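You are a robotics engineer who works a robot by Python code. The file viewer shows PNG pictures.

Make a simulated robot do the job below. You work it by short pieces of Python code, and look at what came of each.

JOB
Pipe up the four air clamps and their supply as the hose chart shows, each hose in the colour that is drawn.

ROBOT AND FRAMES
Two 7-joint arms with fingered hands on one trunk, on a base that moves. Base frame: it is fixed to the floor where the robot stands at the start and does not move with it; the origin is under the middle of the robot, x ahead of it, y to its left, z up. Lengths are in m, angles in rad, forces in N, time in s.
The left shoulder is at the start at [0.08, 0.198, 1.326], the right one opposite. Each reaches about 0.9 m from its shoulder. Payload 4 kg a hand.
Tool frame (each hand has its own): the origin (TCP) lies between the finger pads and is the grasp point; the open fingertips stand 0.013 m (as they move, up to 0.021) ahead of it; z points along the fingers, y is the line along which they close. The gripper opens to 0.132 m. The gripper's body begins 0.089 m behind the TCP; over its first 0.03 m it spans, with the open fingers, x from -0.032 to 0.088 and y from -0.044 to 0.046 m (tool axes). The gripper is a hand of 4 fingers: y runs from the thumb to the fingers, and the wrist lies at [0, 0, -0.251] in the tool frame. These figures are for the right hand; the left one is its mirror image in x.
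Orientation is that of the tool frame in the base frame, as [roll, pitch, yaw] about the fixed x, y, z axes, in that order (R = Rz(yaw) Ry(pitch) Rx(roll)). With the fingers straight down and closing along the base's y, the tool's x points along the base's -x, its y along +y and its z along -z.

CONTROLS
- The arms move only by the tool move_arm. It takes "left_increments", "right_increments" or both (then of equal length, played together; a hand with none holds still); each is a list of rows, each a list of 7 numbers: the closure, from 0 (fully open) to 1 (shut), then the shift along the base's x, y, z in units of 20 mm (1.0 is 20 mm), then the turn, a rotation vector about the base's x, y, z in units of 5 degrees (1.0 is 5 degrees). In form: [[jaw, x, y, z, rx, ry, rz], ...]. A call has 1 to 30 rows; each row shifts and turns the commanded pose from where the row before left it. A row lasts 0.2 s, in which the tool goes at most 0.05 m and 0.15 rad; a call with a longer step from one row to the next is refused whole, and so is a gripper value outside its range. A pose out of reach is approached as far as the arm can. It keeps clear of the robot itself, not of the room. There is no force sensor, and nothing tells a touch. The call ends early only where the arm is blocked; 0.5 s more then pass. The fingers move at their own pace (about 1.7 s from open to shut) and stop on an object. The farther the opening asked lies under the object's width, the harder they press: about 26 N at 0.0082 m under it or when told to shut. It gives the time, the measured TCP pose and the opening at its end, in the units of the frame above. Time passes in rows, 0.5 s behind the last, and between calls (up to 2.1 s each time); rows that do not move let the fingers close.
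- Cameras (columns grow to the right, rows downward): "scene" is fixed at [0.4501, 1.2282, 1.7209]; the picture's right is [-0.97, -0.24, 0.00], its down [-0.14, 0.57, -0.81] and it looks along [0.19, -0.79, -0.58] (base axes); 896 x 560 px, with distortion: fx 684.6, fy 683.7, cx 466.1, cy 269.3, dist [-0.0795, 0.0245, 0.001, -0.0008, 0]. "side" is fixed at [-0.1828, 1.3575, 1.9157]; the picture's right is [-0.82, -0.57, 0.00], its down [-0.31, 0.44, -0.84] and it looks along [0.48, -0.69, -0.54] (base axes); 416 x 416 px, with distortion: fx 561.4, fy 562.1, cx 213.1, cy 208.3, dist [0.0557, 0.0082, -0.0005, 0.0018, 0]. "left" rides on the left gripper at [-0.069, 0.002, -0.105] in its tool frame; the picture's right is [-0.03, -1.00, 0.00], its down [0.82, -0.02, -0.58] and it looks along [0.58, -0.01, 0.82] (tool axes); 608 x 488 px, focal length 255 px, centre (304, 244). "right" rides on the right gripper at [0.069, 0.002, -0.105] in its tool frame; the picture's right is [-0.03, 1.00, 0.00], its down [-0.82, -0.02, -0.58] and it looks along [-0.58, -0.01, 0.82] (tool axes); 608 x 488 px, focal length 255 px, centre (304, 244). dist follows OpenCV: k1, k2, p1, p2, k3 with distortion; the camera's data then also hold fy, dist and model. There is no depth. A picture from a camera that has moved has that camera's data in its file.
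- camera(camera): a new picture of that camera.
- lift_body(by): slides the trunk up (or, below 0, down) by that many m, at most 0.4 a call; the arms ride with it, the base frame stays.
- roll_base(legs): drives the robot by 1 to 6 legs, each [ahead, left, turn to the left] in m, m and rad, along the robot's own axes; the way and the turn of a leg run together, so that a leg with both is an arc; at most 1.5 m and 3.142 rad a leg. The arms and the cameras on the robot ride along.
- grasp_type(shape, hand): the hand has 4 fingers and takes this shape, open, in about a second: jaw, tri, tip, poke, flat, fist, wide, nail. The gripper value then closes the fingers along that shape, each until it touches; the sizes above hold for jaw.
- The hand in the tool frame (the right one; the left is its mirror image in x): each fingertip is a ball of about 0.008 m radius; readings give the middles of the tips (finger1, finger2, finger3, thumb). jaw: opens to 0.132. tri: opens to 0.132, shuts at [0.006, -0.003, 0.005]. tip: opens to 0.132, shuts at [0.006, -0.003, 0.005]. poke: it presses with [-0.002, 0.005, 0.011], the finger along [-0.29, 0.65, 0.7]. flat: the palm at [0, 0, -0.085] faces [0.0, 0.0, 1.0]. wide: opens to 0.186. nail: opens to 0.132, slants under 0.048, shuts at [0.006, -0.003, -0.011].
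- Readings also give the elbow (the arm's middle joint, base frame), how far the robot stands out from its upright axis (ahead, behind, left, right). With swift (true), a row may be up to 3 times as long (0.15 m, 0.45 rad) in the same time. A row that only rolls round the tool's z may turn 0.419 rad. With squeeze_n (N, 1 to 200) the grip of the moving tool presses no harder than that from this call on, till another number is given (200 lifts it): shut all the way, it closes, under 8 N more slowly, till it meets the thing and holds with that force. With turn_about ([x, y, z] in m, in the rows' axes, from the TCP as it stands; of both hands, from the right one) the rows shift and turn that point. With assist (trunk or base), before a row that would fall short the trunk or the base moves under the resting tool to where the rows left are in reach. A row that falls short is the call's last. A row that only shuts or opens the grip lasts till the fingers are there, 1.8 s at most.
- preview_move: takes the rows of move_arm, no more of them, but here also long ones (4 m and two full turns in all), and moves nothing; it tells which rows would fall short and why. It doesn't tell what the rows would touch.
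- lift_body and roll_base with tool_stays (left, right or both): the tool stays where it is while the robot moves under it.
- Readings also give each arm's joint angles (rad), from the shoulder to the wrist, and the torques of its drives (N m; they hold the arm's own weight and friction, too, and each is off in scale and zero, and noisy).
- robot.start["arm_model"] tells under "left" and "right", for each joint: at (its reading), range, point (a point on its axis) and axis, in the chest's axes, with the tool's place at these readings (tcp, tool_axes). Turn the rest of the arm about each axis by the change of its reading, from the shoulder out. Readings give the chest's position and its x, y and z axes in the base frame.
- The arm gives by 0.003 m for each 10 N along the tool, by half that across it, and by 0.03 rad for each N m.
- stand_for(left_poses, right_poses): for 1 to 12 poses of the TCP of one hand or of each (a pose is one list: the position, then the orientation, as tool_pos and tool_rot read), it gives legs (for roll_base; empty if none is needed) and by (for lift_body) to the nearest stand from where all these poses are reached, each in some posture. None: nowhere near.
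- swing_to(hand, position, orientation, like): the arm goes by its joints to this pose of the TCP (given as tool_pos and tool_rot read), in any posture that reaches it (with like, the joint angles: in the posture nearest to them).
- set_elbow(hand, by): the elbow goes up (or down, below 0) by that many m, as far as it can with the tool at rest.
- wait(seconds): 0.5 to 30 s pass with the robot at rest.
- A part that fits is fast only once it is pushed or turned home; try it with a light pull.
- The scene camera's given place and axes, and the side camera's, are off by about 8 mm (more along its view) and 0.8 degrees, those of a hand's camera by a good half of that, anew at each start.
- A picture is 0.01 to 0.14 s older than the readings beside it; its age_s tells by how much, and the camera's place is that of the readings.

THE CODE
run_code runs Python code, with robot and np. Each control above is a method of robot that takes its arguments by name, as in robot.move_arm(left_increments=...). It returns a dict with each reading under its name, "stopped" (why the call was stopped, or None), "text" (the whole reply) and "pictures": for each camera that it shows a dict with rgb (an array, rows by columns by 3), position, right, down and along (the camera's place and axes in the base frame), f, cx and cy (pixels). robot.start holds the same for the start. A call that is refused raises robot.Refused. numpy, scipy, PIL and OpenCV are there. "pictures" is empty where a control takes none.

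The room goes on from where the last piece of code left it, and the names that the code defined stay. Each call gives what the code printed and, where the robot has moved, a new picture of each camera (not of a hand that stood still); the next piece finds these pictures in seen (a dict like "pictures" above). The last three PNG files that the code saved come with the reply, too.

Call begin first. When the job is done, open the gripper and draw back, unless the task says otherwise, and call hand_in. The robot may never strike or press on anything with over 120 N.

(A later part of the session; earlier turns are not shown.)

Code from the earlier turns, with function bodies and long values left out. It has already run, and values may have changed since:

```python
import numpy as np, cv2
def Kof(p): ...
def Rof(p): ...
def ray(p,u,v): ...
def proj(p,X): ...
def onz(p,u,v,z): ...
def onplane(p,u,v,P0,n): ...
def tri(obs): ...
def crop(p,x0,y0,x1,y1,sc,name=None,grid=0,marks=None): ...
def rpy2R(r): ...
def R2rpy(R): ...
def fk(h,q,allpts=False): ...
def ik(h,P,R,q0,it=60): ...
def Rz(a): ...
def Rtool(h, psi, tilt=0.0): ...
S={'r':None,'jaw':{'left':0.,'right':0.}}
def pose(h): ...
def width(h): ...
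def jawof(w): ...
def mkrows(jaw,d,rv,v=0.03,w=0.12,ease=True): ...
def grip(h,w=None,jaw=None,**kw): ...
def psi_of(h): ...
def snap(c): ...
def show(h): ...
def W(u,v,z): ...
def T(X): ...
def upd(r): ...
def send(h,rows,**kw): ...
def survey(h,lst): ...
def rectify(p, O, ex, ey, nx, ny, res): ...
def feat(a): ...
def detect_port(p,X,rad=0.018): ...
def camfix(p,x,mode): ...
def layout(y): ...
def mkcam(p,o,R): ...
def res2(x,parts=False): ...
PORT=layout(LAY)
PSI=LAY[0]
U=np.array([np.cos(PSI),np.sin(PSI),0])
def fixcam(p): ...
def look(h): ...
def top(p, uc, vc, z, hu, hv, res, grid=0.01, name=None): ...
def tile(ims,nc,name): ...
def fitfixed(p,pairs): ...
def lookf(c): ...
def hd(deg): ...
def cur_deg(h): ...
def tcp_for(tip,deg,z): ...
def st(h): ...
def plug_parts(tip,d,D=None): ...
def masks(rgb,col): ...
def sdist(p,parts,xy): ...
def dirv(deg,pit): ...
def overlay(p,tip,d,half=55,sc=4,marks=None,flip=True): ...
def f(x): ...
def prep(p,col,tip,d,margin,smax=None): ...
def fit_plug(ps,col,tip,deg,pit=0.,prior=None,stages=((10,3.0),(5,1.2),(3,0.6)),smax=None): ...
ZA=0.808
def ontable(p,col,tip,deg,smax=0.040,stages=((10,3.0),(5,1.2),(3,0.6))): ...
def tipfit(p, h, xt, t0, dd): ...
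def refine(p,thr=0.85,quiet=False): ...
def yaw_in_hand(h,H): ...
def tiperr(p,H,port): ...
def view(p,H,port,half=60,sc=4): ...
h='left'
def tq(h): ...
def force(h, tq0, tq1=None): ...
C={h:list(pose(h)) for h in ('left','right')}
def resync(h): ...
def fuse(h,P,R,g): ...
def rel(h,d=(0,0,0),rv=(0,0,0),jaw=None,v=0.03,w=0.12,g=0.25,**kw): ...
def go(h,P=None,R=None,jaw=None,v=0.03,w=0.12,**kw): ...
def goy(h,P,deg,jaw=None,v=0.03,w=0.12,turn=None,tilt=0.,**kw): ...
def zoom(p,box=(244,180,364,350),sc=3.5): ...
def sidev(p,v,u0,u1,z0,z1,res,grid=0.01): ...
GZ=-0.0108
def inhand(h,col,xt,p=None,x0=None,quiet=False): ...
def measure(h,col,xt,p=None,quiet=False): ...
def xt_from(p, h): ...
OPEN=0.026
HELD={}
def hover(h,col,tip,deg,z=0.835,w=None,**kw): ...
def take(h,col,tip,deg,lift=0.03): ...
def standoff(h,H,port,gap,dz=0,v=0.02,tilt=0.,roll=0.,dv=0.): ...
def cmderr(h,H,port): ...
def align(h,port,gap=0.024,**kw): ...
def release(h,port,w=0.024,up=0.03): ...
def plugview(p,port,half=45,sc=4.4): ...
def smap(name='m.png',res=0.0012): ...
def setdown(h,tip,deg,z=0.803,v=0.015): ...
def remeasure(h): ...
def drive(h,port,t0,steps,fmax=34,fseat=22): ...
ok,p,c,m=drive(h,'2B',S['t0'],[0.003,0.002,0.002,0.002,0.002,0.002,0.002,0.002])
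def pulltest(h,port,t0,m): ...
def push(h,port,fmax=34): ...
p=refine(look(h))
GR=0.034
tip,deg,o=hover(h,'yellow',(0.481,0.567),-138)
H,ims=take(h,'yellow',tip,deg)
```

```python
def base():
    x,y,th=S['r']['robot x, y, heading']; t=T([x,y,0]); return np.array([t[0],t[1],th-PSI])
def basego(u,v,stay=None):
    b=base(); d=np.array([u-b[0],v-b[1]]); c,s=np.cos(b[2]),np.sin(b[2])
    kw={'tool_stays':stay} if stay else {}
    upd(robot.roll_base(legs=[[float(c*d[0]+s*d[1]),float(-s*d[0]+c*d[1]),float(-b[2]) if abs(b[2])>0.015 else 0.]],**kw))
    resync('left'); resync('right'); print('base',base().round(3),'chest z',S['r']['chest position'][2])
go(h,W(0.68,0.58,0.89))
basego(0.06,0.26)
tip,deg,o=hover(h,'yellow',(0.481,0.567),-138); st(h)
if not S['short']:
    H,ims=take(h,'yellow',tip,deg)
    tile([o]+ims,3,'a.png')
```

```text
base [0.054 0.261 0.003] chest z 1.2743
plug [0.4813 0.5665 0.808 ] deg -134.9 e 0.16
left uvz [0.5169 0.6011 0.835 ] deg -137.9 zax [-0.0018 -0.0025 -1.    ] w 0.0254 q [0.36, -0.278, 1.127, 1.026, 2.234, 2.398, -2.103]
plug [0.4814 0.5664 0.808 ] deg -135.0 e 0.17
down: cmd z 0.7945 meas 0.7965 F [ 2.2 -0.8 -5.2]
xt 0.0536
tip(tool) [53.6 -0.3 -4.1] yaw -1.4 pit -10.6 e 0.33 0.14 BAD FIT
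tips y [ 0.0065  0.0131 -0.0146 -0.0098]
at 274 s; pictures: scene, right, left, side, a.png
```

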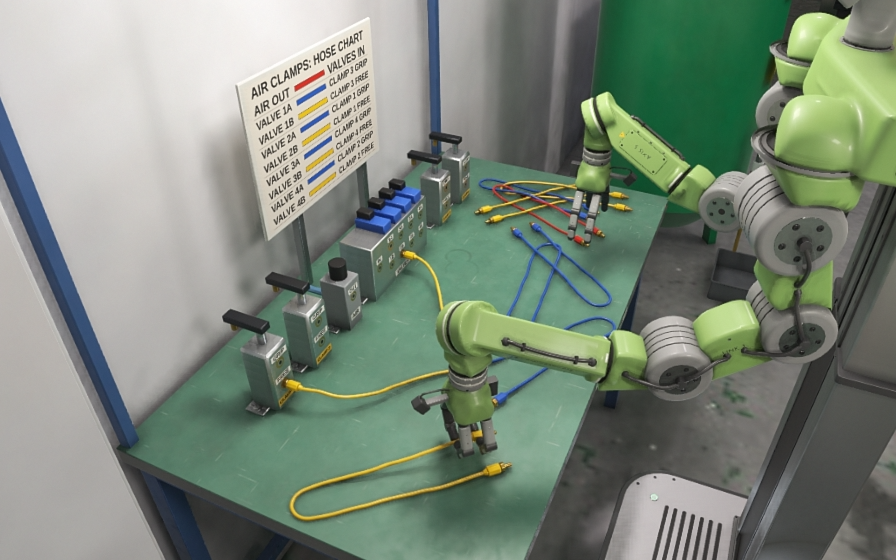

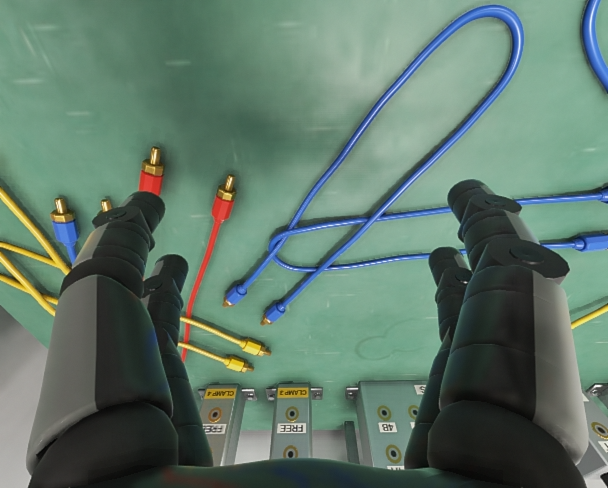

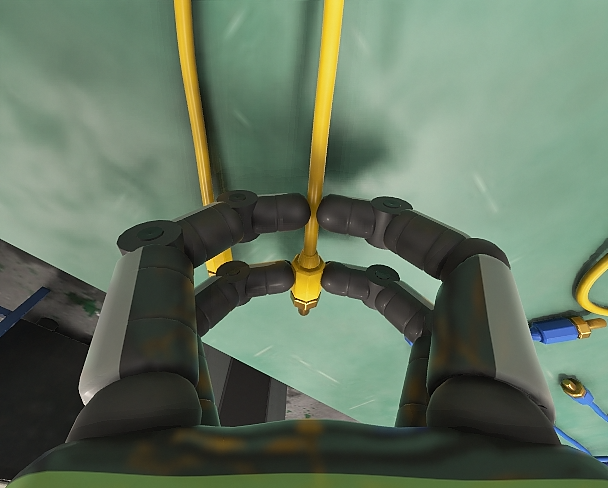

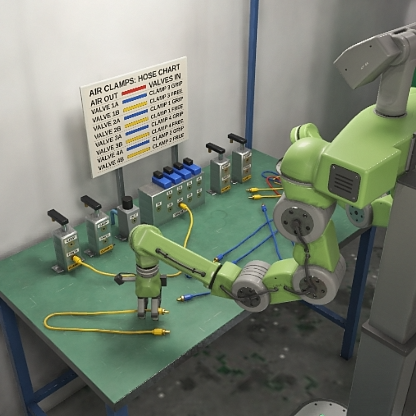

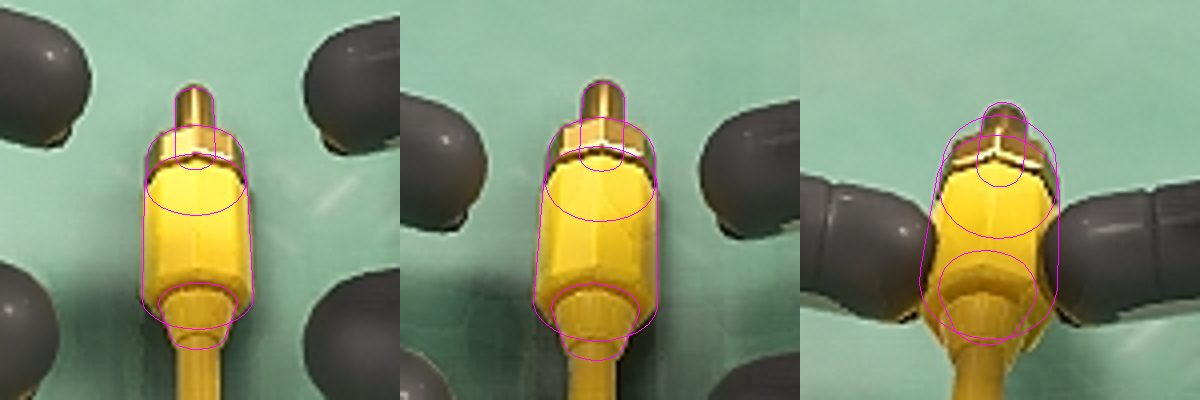

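```python
goy(h,W(0.56,0.52,0.86),-180+360*0,turn=None,v=0.015,w=0.1) if False else None
goy(h,W(0.56,0.55,0.86),-90,v=0.015,w=0.1); goy(h,W(0.62,0.50,0.87),0,v=0.015,w=0.1)
o1,p=remeasure(h); H=HELD[h]['H']
upd(robot.grasp_type(shape='nail',hand='right')); S['jaw']['right']=0
goy('right',W(0.60,0.05,0.90),45,jaw=0); goy('right',W(0.64,0.30,0.865),90,tilt=25); st('right')
pr=look('right'); P,R=p['tool']
tile([o1,overlay(pr,P+R@H[0],R@H[1],33,6)],2,'a.png')
goy('right',W(0.60,0.05,0.90),45); goy('right',W(0.50,-0.08,0.90),0,jaw=jawof(0.03))
```

```text
tip(tool) [53.6 -0.8 -3.7] yaw 1.0 pit -11.3 e 0.31 0.15 BAD FIT
tips y [ 0.0065  0.0131 -0.0146 -0.0098]
(pose off by [-4.5  2.   0.7] mm)
right uvz [0.6392 0.299  0.8649] deg 89.5 zax [ 0.0022  0.4214 -0.9069] w 0.1318 q [-0.253, 0.304, 0.703, 0.815, 2.855, 2.084, -0.368]
at 292 s; pictures: scene, right, left, side, a.png
```

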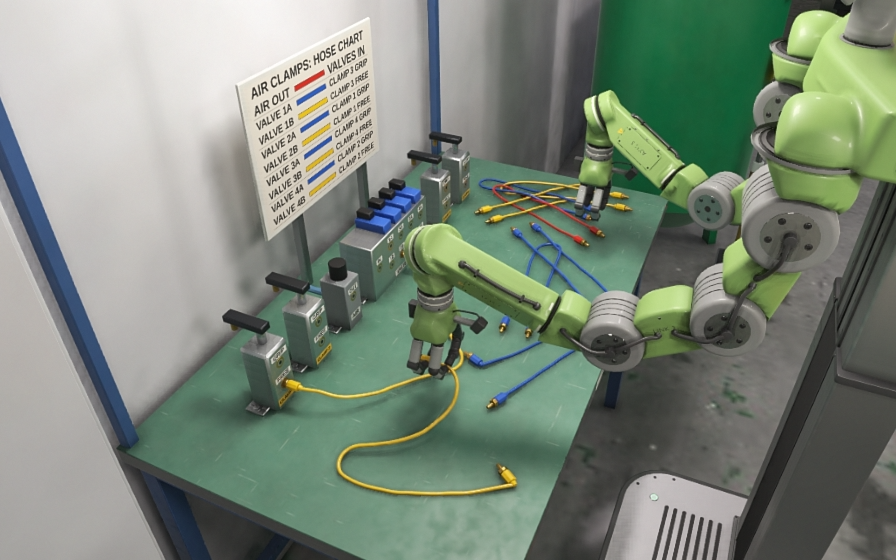

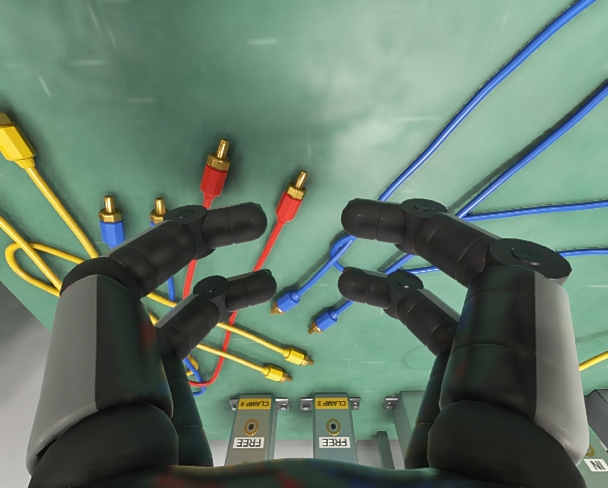

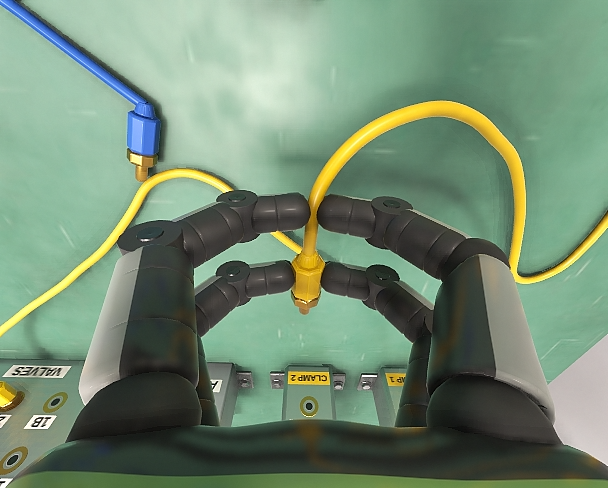

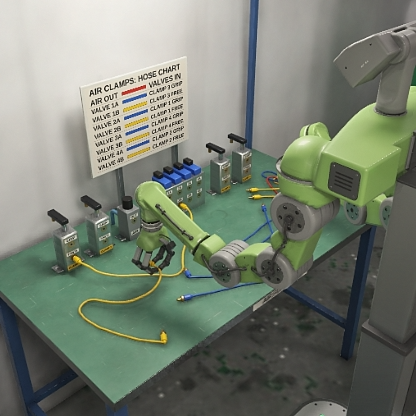

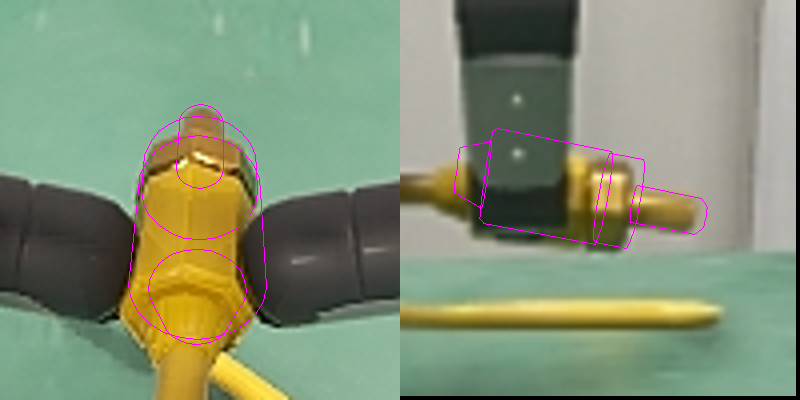

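```python
def pit_in_hand(H): return np.degrees(np.arcsin(H[1][2]))
def insert(h,port,tmin=-3.,roll=0.,back=True,tilt=None):
    H=HELD[h]['H']; tl=max(0.6*pit_in_hand(H),tmin) if tilt is None else tilt
    o=align(h,port,tilt=tl,roll=roll)
    if S['short']: return False,[o]
    ok,ims=push(h,port); ims=[o]+ims; print(port,'OK' if ok else 'FAILED')
    if ok:
        release(h,port)
        if back:
            t=T(PORT[port]); go(h,W(0.755,t[1],t[2]+0.035),Rtool(h,PSI,np.radians(10)),v=0.02); p=look(h); ims+=[plugview(p,port)]
    return ok,ims
basego(0.22,0.24,stay='left'); st(h)
HELD[h]['xt']=0.0528
go(h,W(0.72,0.511,0.86),v=0.02); o1,p=remeasure(h)
ok,ims=insert(h,'C2F'); tile([o1]+ims,5,'a.png')
```

```text
base [0.221 0.237 0.003] chest z 1.2842
left uvz [0.6208 0.5019 0.869 ] deg 0.0 zax [-0.006   0.0026 -1.    ] w 0.0059 q [0.19, -0.518, 1.068, 1.496, 1.89, 2.808, 0.129]
tip(tool) [52.8 -0.8 -4.1] yaw 0.9 pit -10.8 e 0.36 0.14 BAD FIT
tips y [ 0.0065  0.0131 -0.0146 -0.0098]
ports [('C2F', 0.91)] corr [-0.   0.5 -0.1  0.1  0.1  0.2]
err mm [-24.4   0.3   0.3]
2/1.9:-1(1,1) 5/4.0:3(0,1) 8/6.1:6(-0,0) 11/7.7:5(1,1) 14/10.0:11(1,-0) 16/11.7:14(1,-0) 18/12.0:18(1,-1) 20/15.7:11(1,1) 22/16.7:18(2,-3) 24/17.3:22(1,-2) 26/18.9:19(1,1) 28/22.1:21(0,-1)
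NOT SEATED
C2F FAILED
at 309 s; pictures: scene, right, left, side, a.png
```

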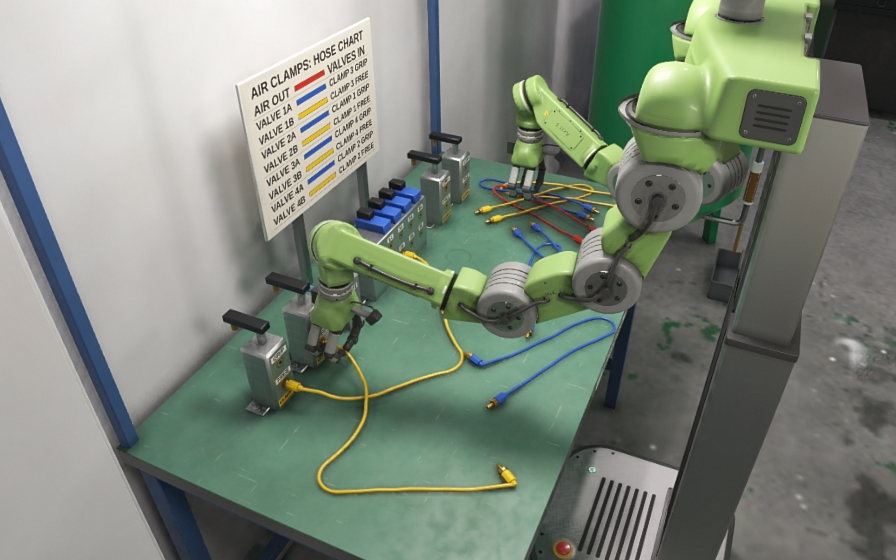

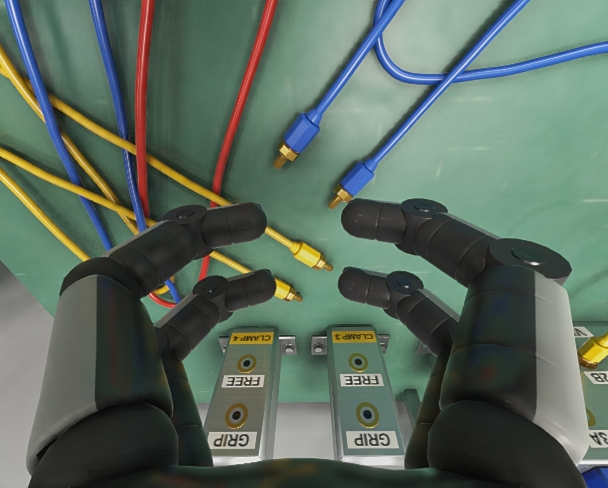

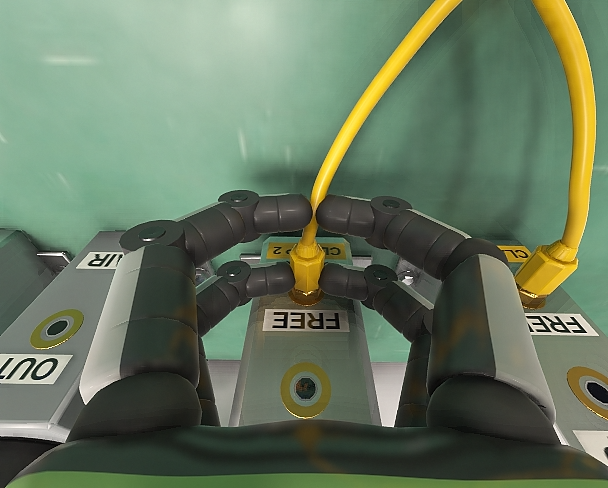

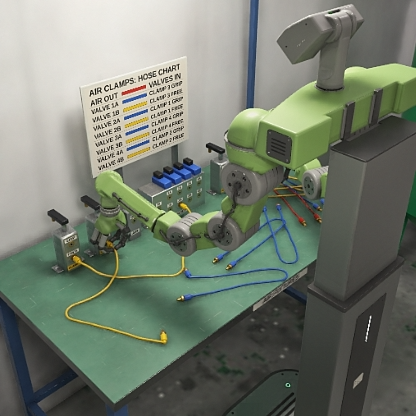

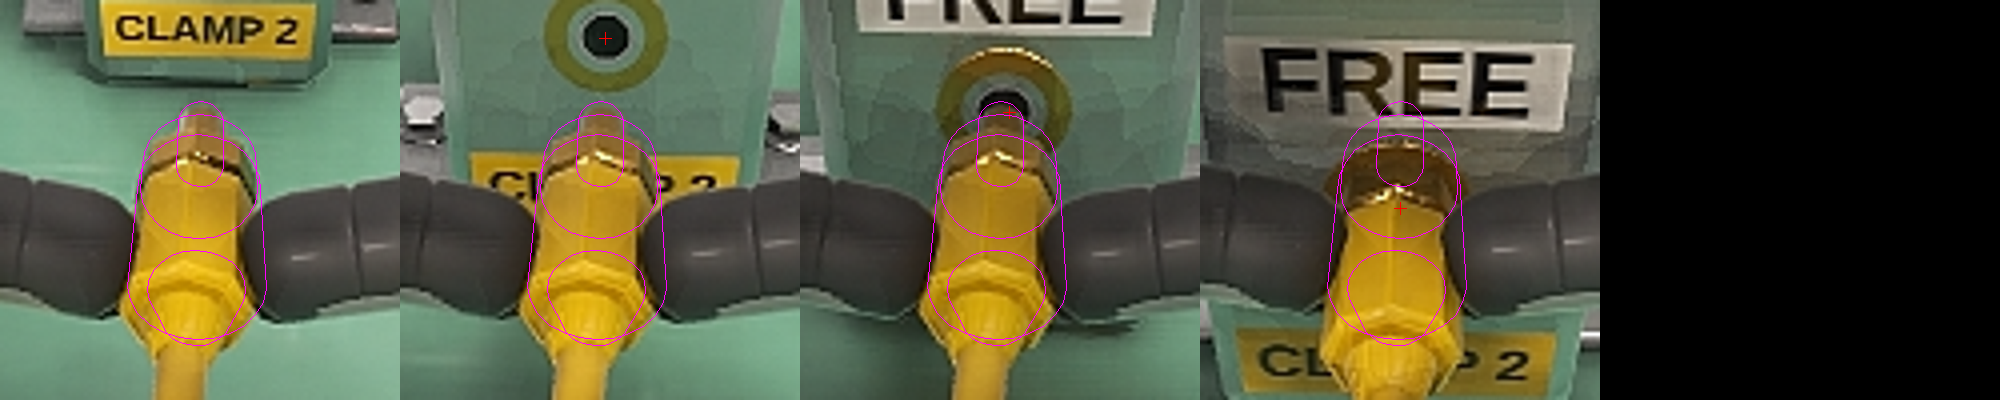

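```python
def pulltest(h,port,t0,m):
    H=HELD[h]['H']; c=cmderr(h,H,port)[0]*1000
    rel(h,U*(m-c-4.5)/1000,g=0,v=0.004); F=force(h,t0); m2=tiperr(look(h),H,port)[0]*1000
    print('pull: cmd %.1f depth %.1f F'%(m-4.5,m2),F.round(1)); ok=F[0]<-3.5
    rel(h,U*((m+0.5)/1000-cmderr(h,H,port)[0]),g=0)
    return ok
def drive(h,port,t0,steps,fmax=34,fseat=22):
    H=HELD[h]['H']; log=[]; ok=False; Fs=[]; ms=[]; snap_i=None
    for i,d in enumerate(steps):
        F=force(h,t0); corr=np.zeros(3)
        if cmderr(h,H,port)[0]>0.005:
            corr=W(0,-np.clip(F[1],-5,5)*0.00012*(abs(F[1])>1.5),-np.clip(F[2],-5,5)*0.00022*(abs(F[2])>1.5))
        rel(h,U*d+corr,g=0); F=force(h,t0); p=look(h); c=cmderr(h,H,port)[0]*1000; m=tiperr(p,H,port)[0]*1000; ms.append(m); Fs.append(F[0])
        log.append('%.0f/%.1f:%.0f(%.0f,%.0f)'%(c,m,*F))
        if S['short']: break
        if m<3.5 and F[0]>15: print('JAM at the mouth'); break
        if i>0 and snap_i is None and m>11.5 and Fs[-1]<Fs[-2]-2.5 and ms[-1]-ms[-2]>2.0: snap_i=i; log.append('SNAP')
        if m>12.6 and (F[0]>fseat or (snap_i is not None and i>snap_i and F[0]>17)): ok=True; break
        if F[0]>fmax or np.linalg.norm(F)>fmax+8 or m>20.5: break
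    print(' '.join(log))
    return ok,p,c,m
print(pulltest(h,'C2F',S['t0'],21.5))
release(h,'C2F'); go(h,W(0.755,0.511,0.885),Rtool(h,PSI,np.radians(10)),v=0.02); p=look(h); tile([plugview(p,'C2F'),plugview(lookf('scene'),'C2F',22,9)],2,'a.png')
goy(h,W(0.74,0.45,0.89),-45); basego(0.02,0.24); smap()
```

```text
pull: cmd 17.0 depth 21.1 F [-12.4   1.    5.5]
True
base [0.021 0.237 0.003] chest z 1.287
at 319 s; pictures: scene, right, left, side, a.png, m.png
```

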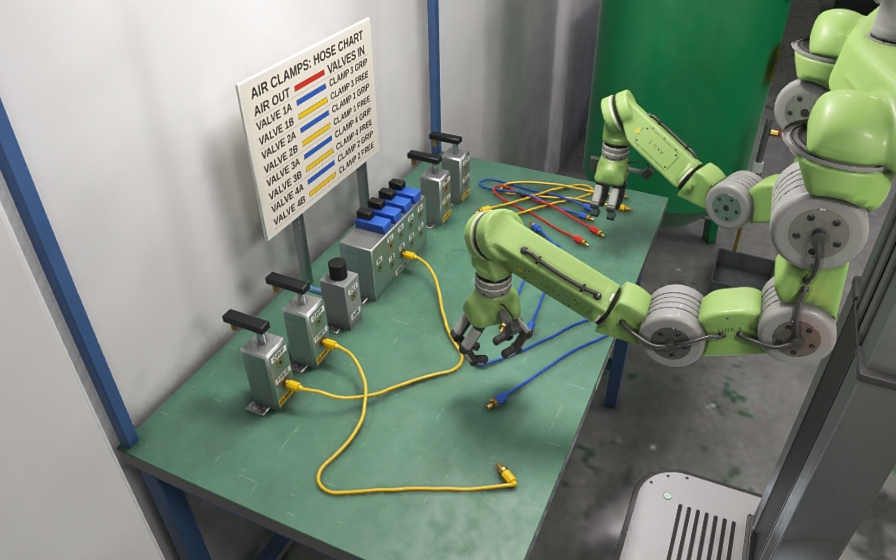

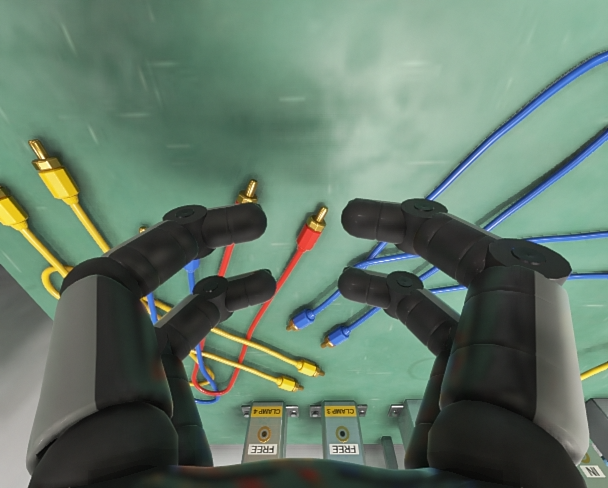

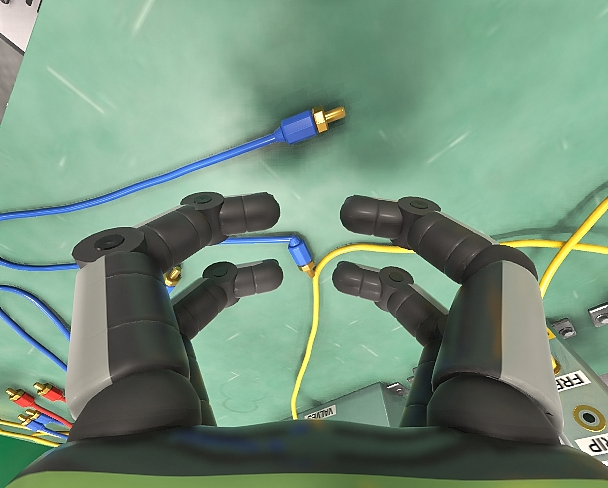

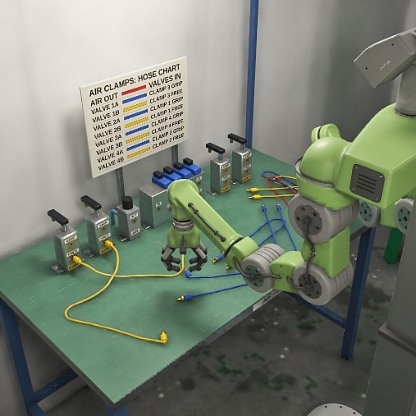

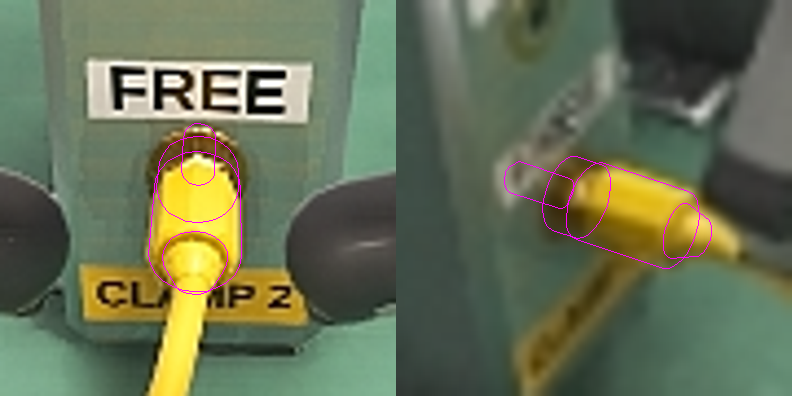

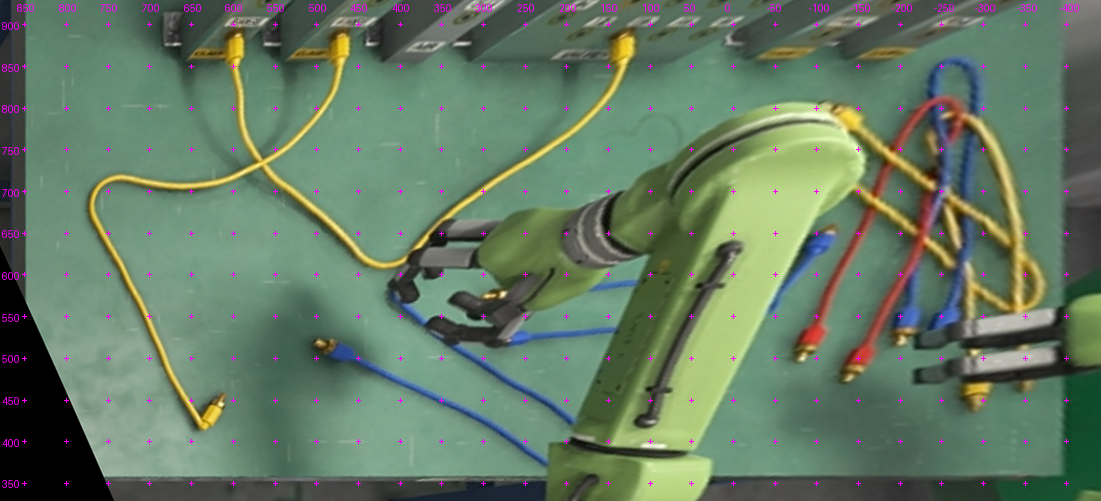

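```python
basego(0.0,0.32)
goy(h,tcp_for((0.455,0.608),-40,0.87),-40,jaw=jawof(OPEN)); p=look(h)
t,dg,e=ontable(p,'yellow',(0.455,0.608),-40,stages=((16,5.0),(10,3.0),(5,1.2),(3,0.6))); print(T(t),dg,e); st(h)
tile([overlay(p,t,hd(dg),50),top(p,0.45,0.63,ZA,0.08,0.08,0.0004)],2,'a.png')
```

```text
base [0.002 0.327 0.009] chest z 1.287
[0.4577 0.6119 0.808 ] -34.047749215132335 0.17364536280230838
left uvz [0.4161 0.6392 0.8687] deg -40.3 zax [-0.0027  0.0015 -1.    ] w 0.0257 q [0.323, -0.492, 1.204, 1.257, 2.087, 2.585, -0.515]
at 322 s; pictures: scene, right, left, side, a.png
```

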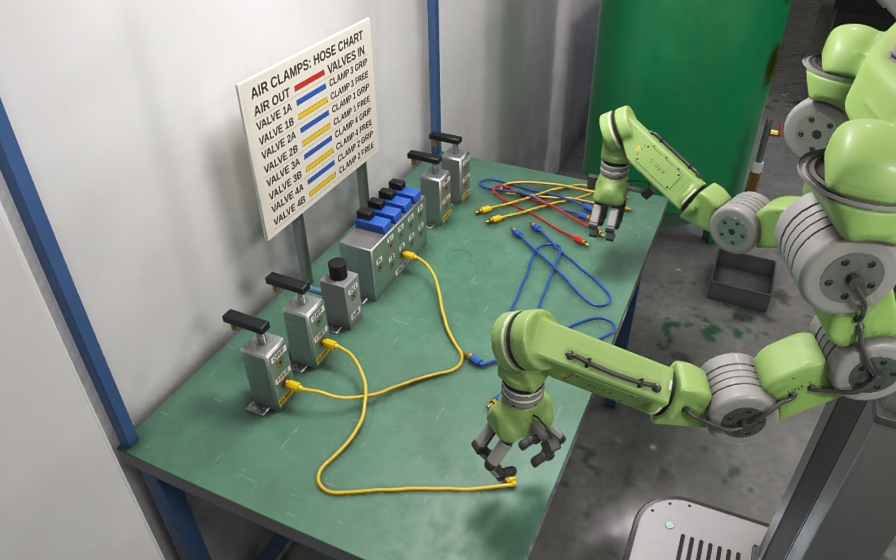

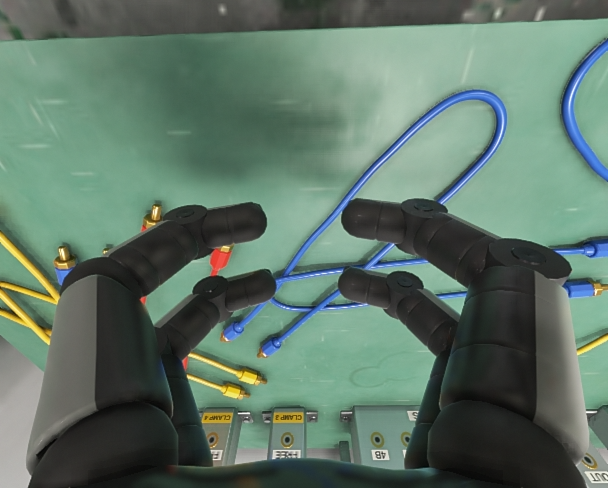

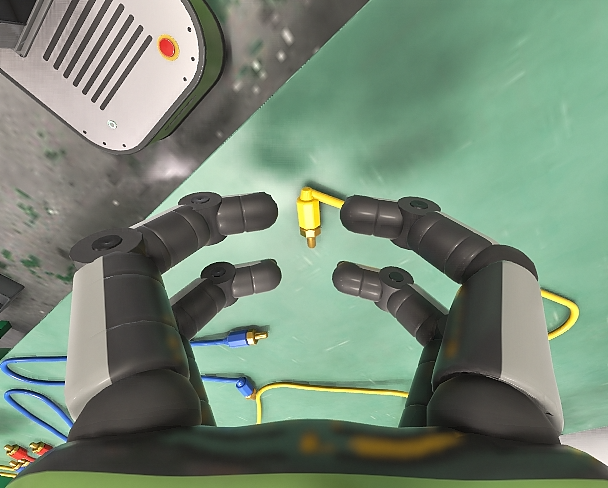

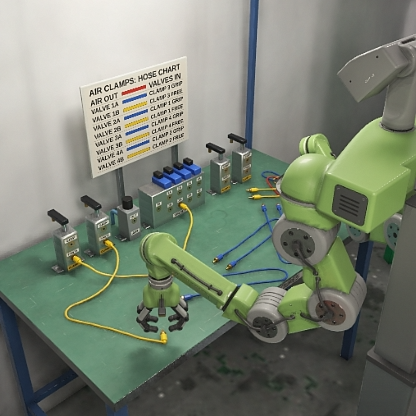

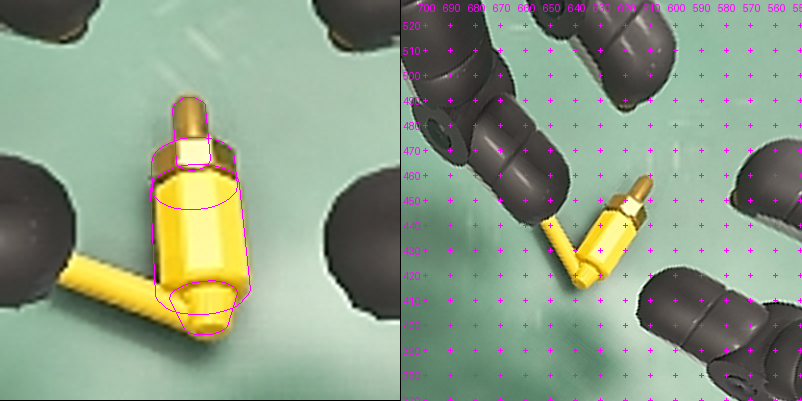

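```python
def tempgrip(h,col,tip,deg,gr=0.026,z=0.7965):
    global GR
    g0=GR; GR=gr
    try:
        tip,deg,o=hover(h,col,tip,deg,z=0.818,v=0.015)
        if S['e']>0.33 or S['short']: print('tempgrip: not sure'); return False,o
        go(h,tcp_for(tip,deg,0.804),Rtool(h,PSI+np.radians(deg)),v=0.008); t0=tq(h)
        for zz in (0.801,0.7985,z):
            go(h,tcp_for(tip,deg,zz),g=0); F=force(h,t0)
            if F[2]<-4: break
        print('down cmd %.4f meas %.4f'%(C[h][0][2],pose(h)[0][2]),F.round(1))
        grip(h,jaw=1.0,squeeze_n=5); grip(h,jaw=1.0,squeeze_n=12); rel(h,(0,0,0.016),v=0.008)
        print('tips y',np.array(S['r'][h+'_fingertips'])[:,1])
    finally: GR=g0
    return True,o
ok,o=tempgrip(h,'yellow',T(t)[:2],dg)
if ok:
    goy(h,W(0.50,0.67,0.85),-90,v=0.015,w=0.1)
    goy(h,W(0.56,0.66,0.835),-90,v=0.015)
    setdown(h,(0.56,0.535),-95)
    tip,deg,o2=hover(h,'yellow',(0.56,0.543),-95)
    tile([o,o2],2,'a.png')
```

```text
plug [0.4578 0.6123 0.808 ] deg -33.5 e 0.17
down cmd 0.7965 meas 0.7972 [-0.8  1.  -2.7]
tips y [ 0.0046  0.0121 -0.0136 -0.0054]
plug [0.5617 0.5364 0.808 ] deg -107.9 e 0.17
at 340 s; pictures: scene, left, side, a.png
```

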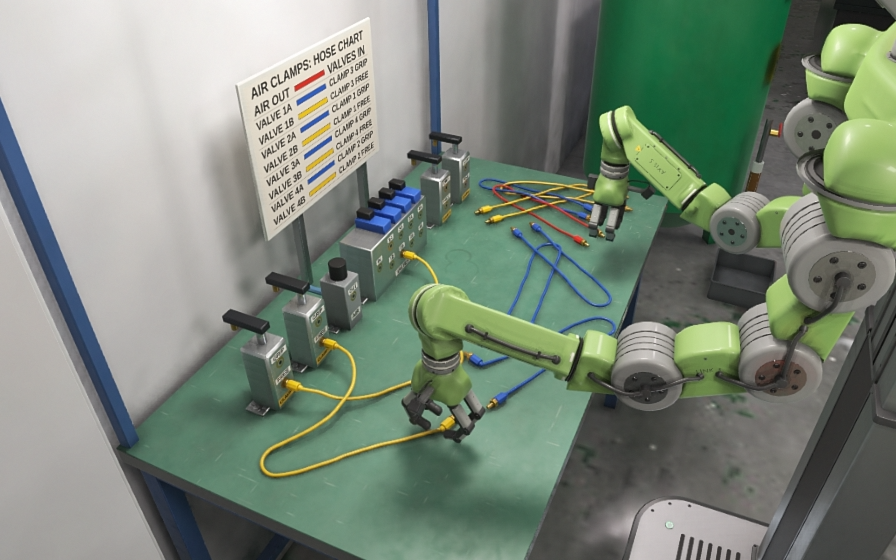

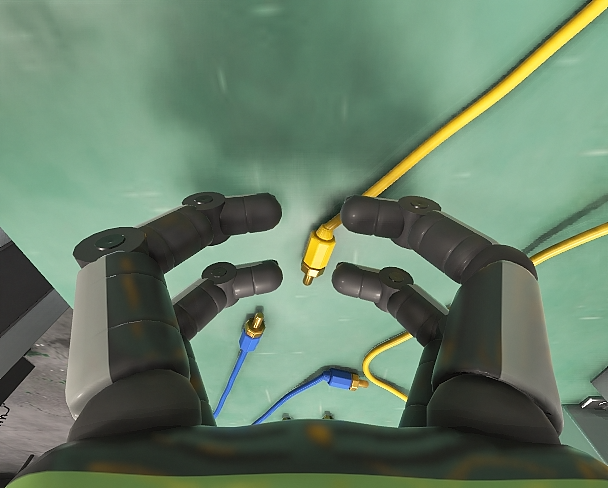

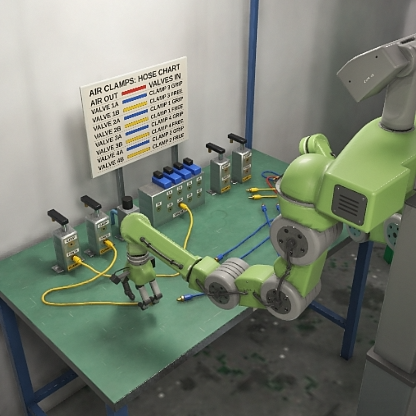

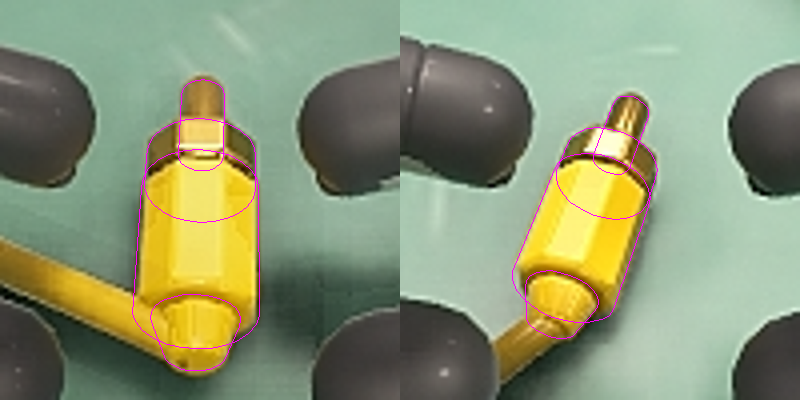

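```python
def hose_off(p,col,tip,deg):
    m,w=masks(p['rgb'],col); out=[]; prev=0.
    ls=np.arange(-0.05,0.0501,0.001)
    for s_ in (0.054,0.062,0.070,0.078):
        X=W(tip[0],tip[1],0.805)-hd(deg)*s_+ls[:,None]*hd(deg+90); q=proj(p,X)
        val=cv2.remap(m,q[:,0].astype('f')[None],q[:,1].astype('f')[None],cv2.INTER_LINEAR)[0]>0.5
        if not val.any(): out.append(np.nan); continue
        i=np.argmin(np.where(val,abs(ls-prev),9)); a=b=i
        while a>0 and val[a-1]: a-=1
        while b<len(ls)-1 and val[b+1]: b+=1
        prev=(ls[a]+ls[b])/2; out.append(prev)
    return np.array(out)
def take(h,col,tip,deg,lift=0.03,w=None,dpsi=0.,zt=0.7975,fit=True):
    ims=[]
    if fit:
        tip,deg,o=hover(h,col,tip,deg,z=0.818,v=0.012,w=w); ims.append(o)
        if S['e']>0.28 or S['short']: print('take: not sure of the plug'); return None,ims
    g=W(tip[0],tip[1],0)-hd(deg)*GR; deg=deg+dpsi; tip=T(g+hd(deg)*GR)[:2]
    go(h,tcp_for(tip,deg,0.812),Rtool(h,PSI+np.radians(deg)),v=0.008,jaw=jawof(w or OPEN))
    go(h,tcp_for(tip,deg,0.804),v=0.008); t0=tq(h)
    go(h,tcp_for(tip,deg,zt),g=0); F=force(h,t0)
    for i in range(5):
        if F[2]<-2.8: break
        rel(h,(0,0,-0.001),g=0); F=force(h,t0)
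    zm=look(h)['tool'][0][2]
    print('down: cmd z %.4f meas %.4f F'%(C[h][0][2],zm),F.round(1), 'HIGH!' if zm>0.7992 else '')
    grip(h,jaw=1.0,squeeze_n=6); grip(h,jaw=1.0,squeeze_n=15); pb=look(h)
    xs=[GR+0.015,GR+0.021]; sg=1. if h=='left' else -1.
    zs=[tipfit(pb,h,x,np.array([0,0,GZ+(x-GR-0.018)*0.75]),np.array([sg,0,0]))[0][2] for x in xs]
    xt=float(xs[0]+(GZ-zs[0])*(xs[1]-xs[0])/(zs[1]-zs[0])); print('xt %.4f'%xt)
    xt=float(np.clip(xt,GR+0.016,GR+0.020))
    rel(h,(0,0,lift),v=0.008,g=0)
    H,p=measure(h,col,xt); print('tips y',np.array(S['r'][h+'_fingertips'])[:,1])
    HELD[h]=dict(col=col,xt=xt,H=H); ims.append(view(pb,H,'IN',50)); ims.append(view(p,H,'IN',50))
    return H,ims
GR=0.036
p=hover(h,'yellow',tip,deg,z=0.822,w=0.04); p=look(h); print(hose_off(p,'yellow',tip,deg))
H,ims=take(h,'yellow',tip,deg,w=0.038,dpsi=-8); tile(ims,3,'a.png')
```

```text
plug [0.562  0.5364 0.808 ] deg -107.8 e 0.15
[0.0055 0.0105 0.0155 0.02  ]
plug [0.5617 0.5367 0.808 ] deg -107.8 e 0.14
down: cmd z 0.7955 meas 0.7978 F [ 1.4  0.4 -4.7] 
xt 0.0558
tip(tool) [55.8 -4.1 -5.1] yaw 4.1 pit -8.6 e 0.16 0.25 BAD FIT
tips y [ 0.0064  0.0131 -0.0128 -0.0094]
at 347 s; pictures: scene, left, side, a.png
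```

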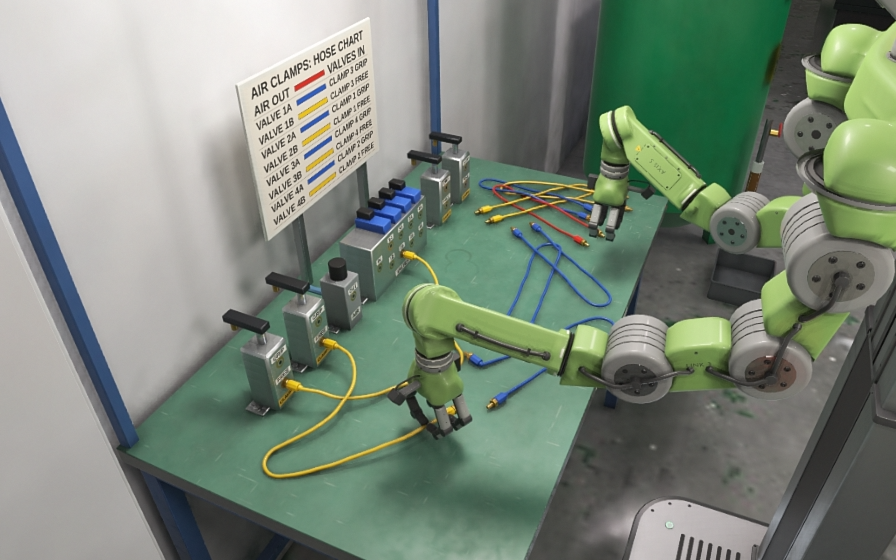

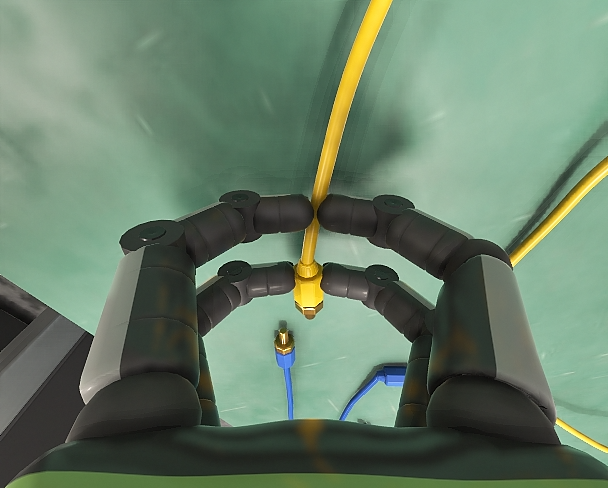

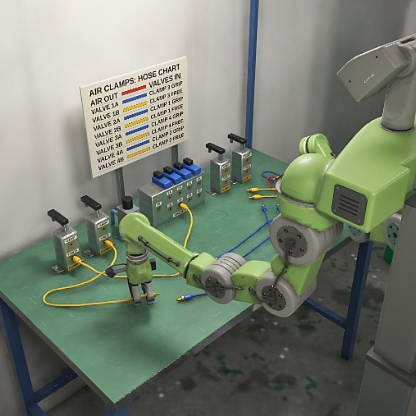

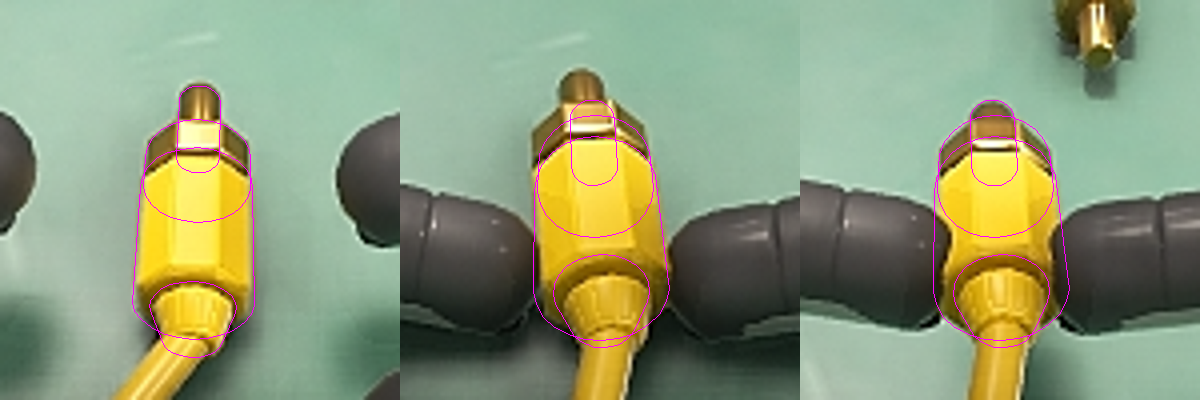

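```python
def dwell(h,n=3): return send(h,[[S['jaw'][h],0,0,0,0,0,0]]*n)
def take(h,col,tip,deg,lift=0.03,w=None,dpsi=0.,zt=0.7975,fit=True):
    ims=[]
    if fit:
        tip,deg,o=hover(h,col,tip,deg,z=0.818,v=0.012,w=w); ims.append(o)
        if S['e']>0.28 or S['short']: print('take: not sure of the plug'); return None,ims
    g=W(tip[0],tip[1],0)-hd(deg)*GR; deg=deg+dpsi; tip=T(g+hd(deg)*GR)[:2]
    go(h,tcp_for(tip,deg,0.812),Rtool(h,PSI+np.radians(deg)),v=0.008,jaw=jawof(w or OPEN))
    go(h,tcp_for(tip,deg,0.804),v=0.008); t0=tq(h)
    go(h,tcp_for(tip,deg,zt),g=0); F=force(h,t0)
    for i in range(5):
        if F[2]<-2.8: break
        rel(h,(0,0,-0.001),g=0); F=force(h,t0)
    zm=look(h)['tool'][0][2]
    print('down: cmd z %.4f meas %.4f F'%(C[h][0][2],zm),F.round(1), 'HIGH!' if zm>0.7992 else '')
    grip(h,jaw=1.0,squeeze_n=6); rel(h,(0,0,min(0.003,-F[2]*0.00036)),g=0); grip(h,jaw=1.0,squeeze_n=16); dwell(h,4); pb=look(h)
    xs=[GR+0.015,GR+0.021]; sg=1. if h=='left' else -1.
    zs=[tipfit(pb,h,x,np.array([0,0,GZ+(x-GR-0.018)*0.75]),np.array([sg,0,0]))[0][2] for x in xs]
    xt=float(xs[0]+(GZ-zs[0])*(xs[1]-xs[0])/(zs[1]-zs[0])); print('xt %.4f'%xt)
    xt=float(np.clip(xt,GR+0.0165,GR+0.020))
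    rel(h,(0,0,lift),v=0.008,g=0)
    H,p=measure(h,col,xt); print('tips y',np.array(S['r'][h+'_fingertips'])[:,1])
    HELD[h]=dict(col=col,xt=xt,H=H); ims.append(view(pb,H,'IN',50)); ims.append(view(p,H,'IN',50))
    return H,ims
setdown(h,(0.553,0.535),-116,z=0.801)
tip,deg,o=hover(h,'yellow',(0.555,0.535),-112)
H,ims=take(h,'yellow',tip,deg); tile(ims,3,'a.png')
```

```text
plug [0.5582 0.5327 0.808 ] deg -107.1 e 0.15
plug [0.5569 0.532  0.808 ] deg -107.6 e 0.15
down: cmd z 0.7955 meas 0.7964 F [ 0.5  0.9 -3.8] 
xt 0.0556
tip(tool) [ 55.6  -3.6 -10.8] yaw 5.8 pit 0.0 e 0.17 0.09 
tips y [ 0.007   0.0145 -0.0116 -0.0085]
at 359 s; pictures: scene, left, side, a.png
```

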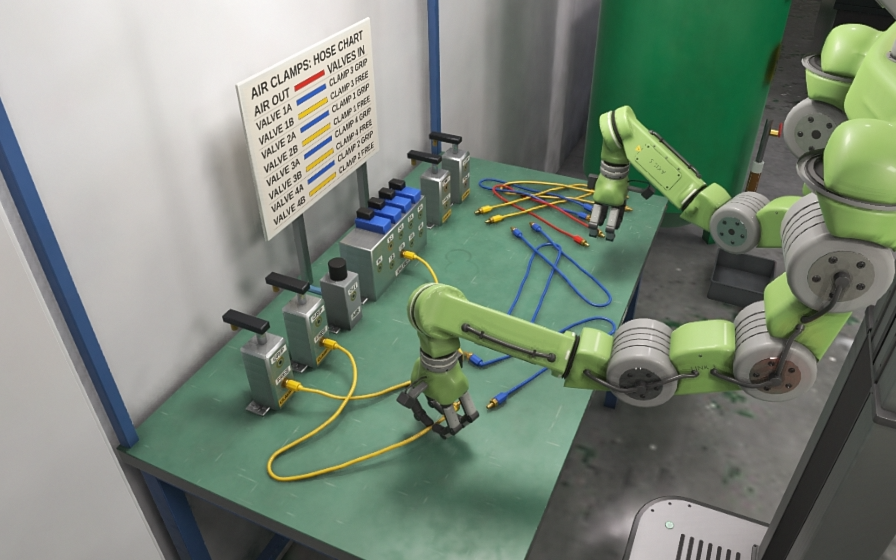

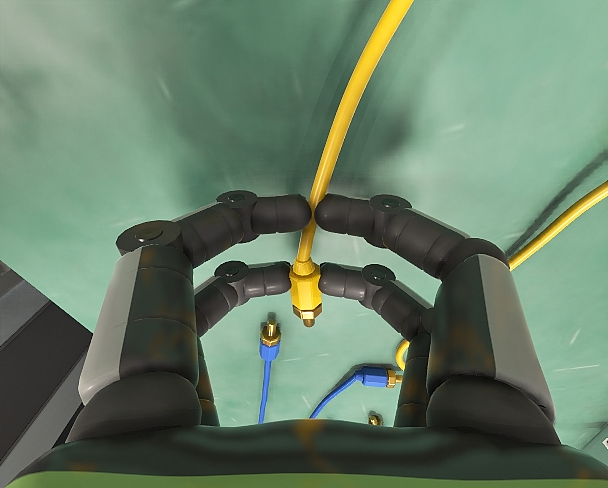

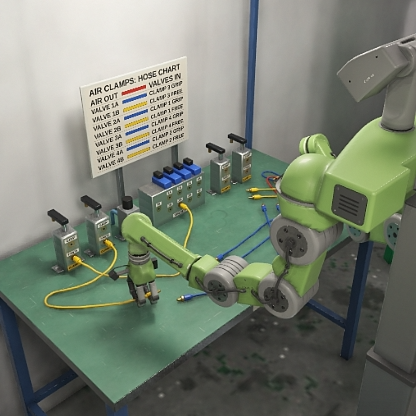

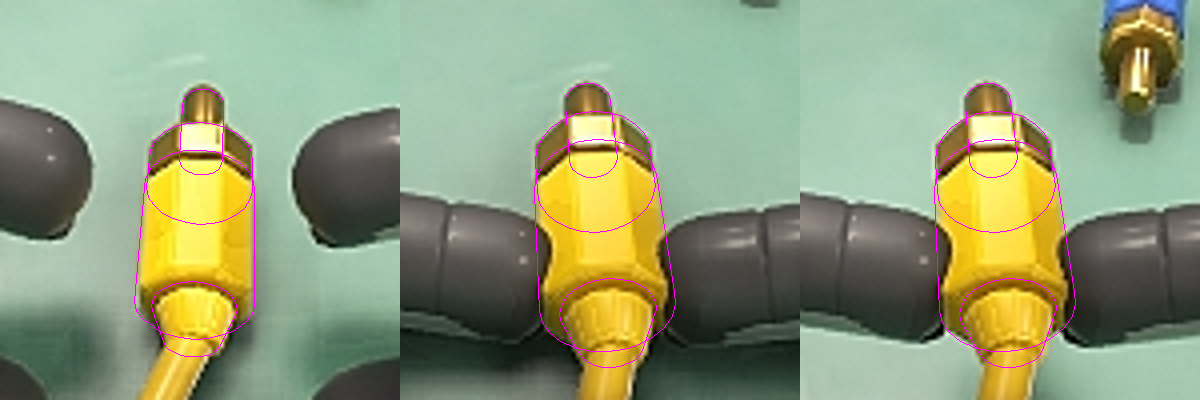

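```python
goy(h,W(0.62,0.55,0.885),-70,v=0.02,w=0.1)
basego(0.12,0.20,stay='left')
goy(h,W(0.71,0.33,0.885),-45,v=0.02,w=0.1)
basego(0.225,0.13,stay='left')
goy(h,W(0.72,0.092,0.87),-5,v=0.02,w=0.1); st(h); st('right')
o1,p=remeasure(h)
if S['fitok']:
    ok,ims=insert(h,'4B',tmin=3); tile([o1]+ims,5,'a.png')
else: tile([o1],1,'a.png')
```

```text
base [0.123 0.196 0.005] chest z 1.2918
base [0.223 0.13  0.004] chest z 1.2917
left uvz [0.7184 0.0915 0.87  ] deg -5.2 zax [-0.006 -0.    -1.   ] w 0.0063 q [-0.518, 0.255, 0.513, 1.213, 2.066, 2.618, 0.913]
right uvz [ 0.6666 -0.208   0.9001] deg 0.8 zax [ 0.001   0.0006 -1.    ] w 0.0289 q [0.377, -0.361, 1.267, 1.089, 2.044, 2.642, 0.089]
tip(tool) [ 55.6  -1.9 -11.5] yaw 2.7 pit 1.0 e 0.16 0.08 
tips y [ 0.007   0.0145 -0.0116 -0.0085]
ports [('3B', 0.93), ('4B', 0.95)] corr [-0.5 -0.5  0.  -0.1  0.1 -0.3]
err mm [-23.4  -0.3  -1.6]
ports [('3B', 0.96), ('4B', 0.95)] corr [-0.2 -0.4  0.1 -0.3  0.1 -0.1]
err mm [-23.4   0.6   0. ]
2/1.6:-1(0,1) 5/3.8:4(-1,-0) 8/4.7:6(-2,-0) 11/8.9:6(-2,1) 14/8.6:12(-3,-1) 16/9.4:17(-2,-2) 18/10.3:20(-1,-2) 20/14.8:16(-2,-1) SNAP 22/15.2:19(-2,-2)
pull: cmd 10.7 depth 13.4 F [-8.1 -0.2  2.3]
4B OK
at 391 s; pictures: scene, right, left, side, a.png
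```

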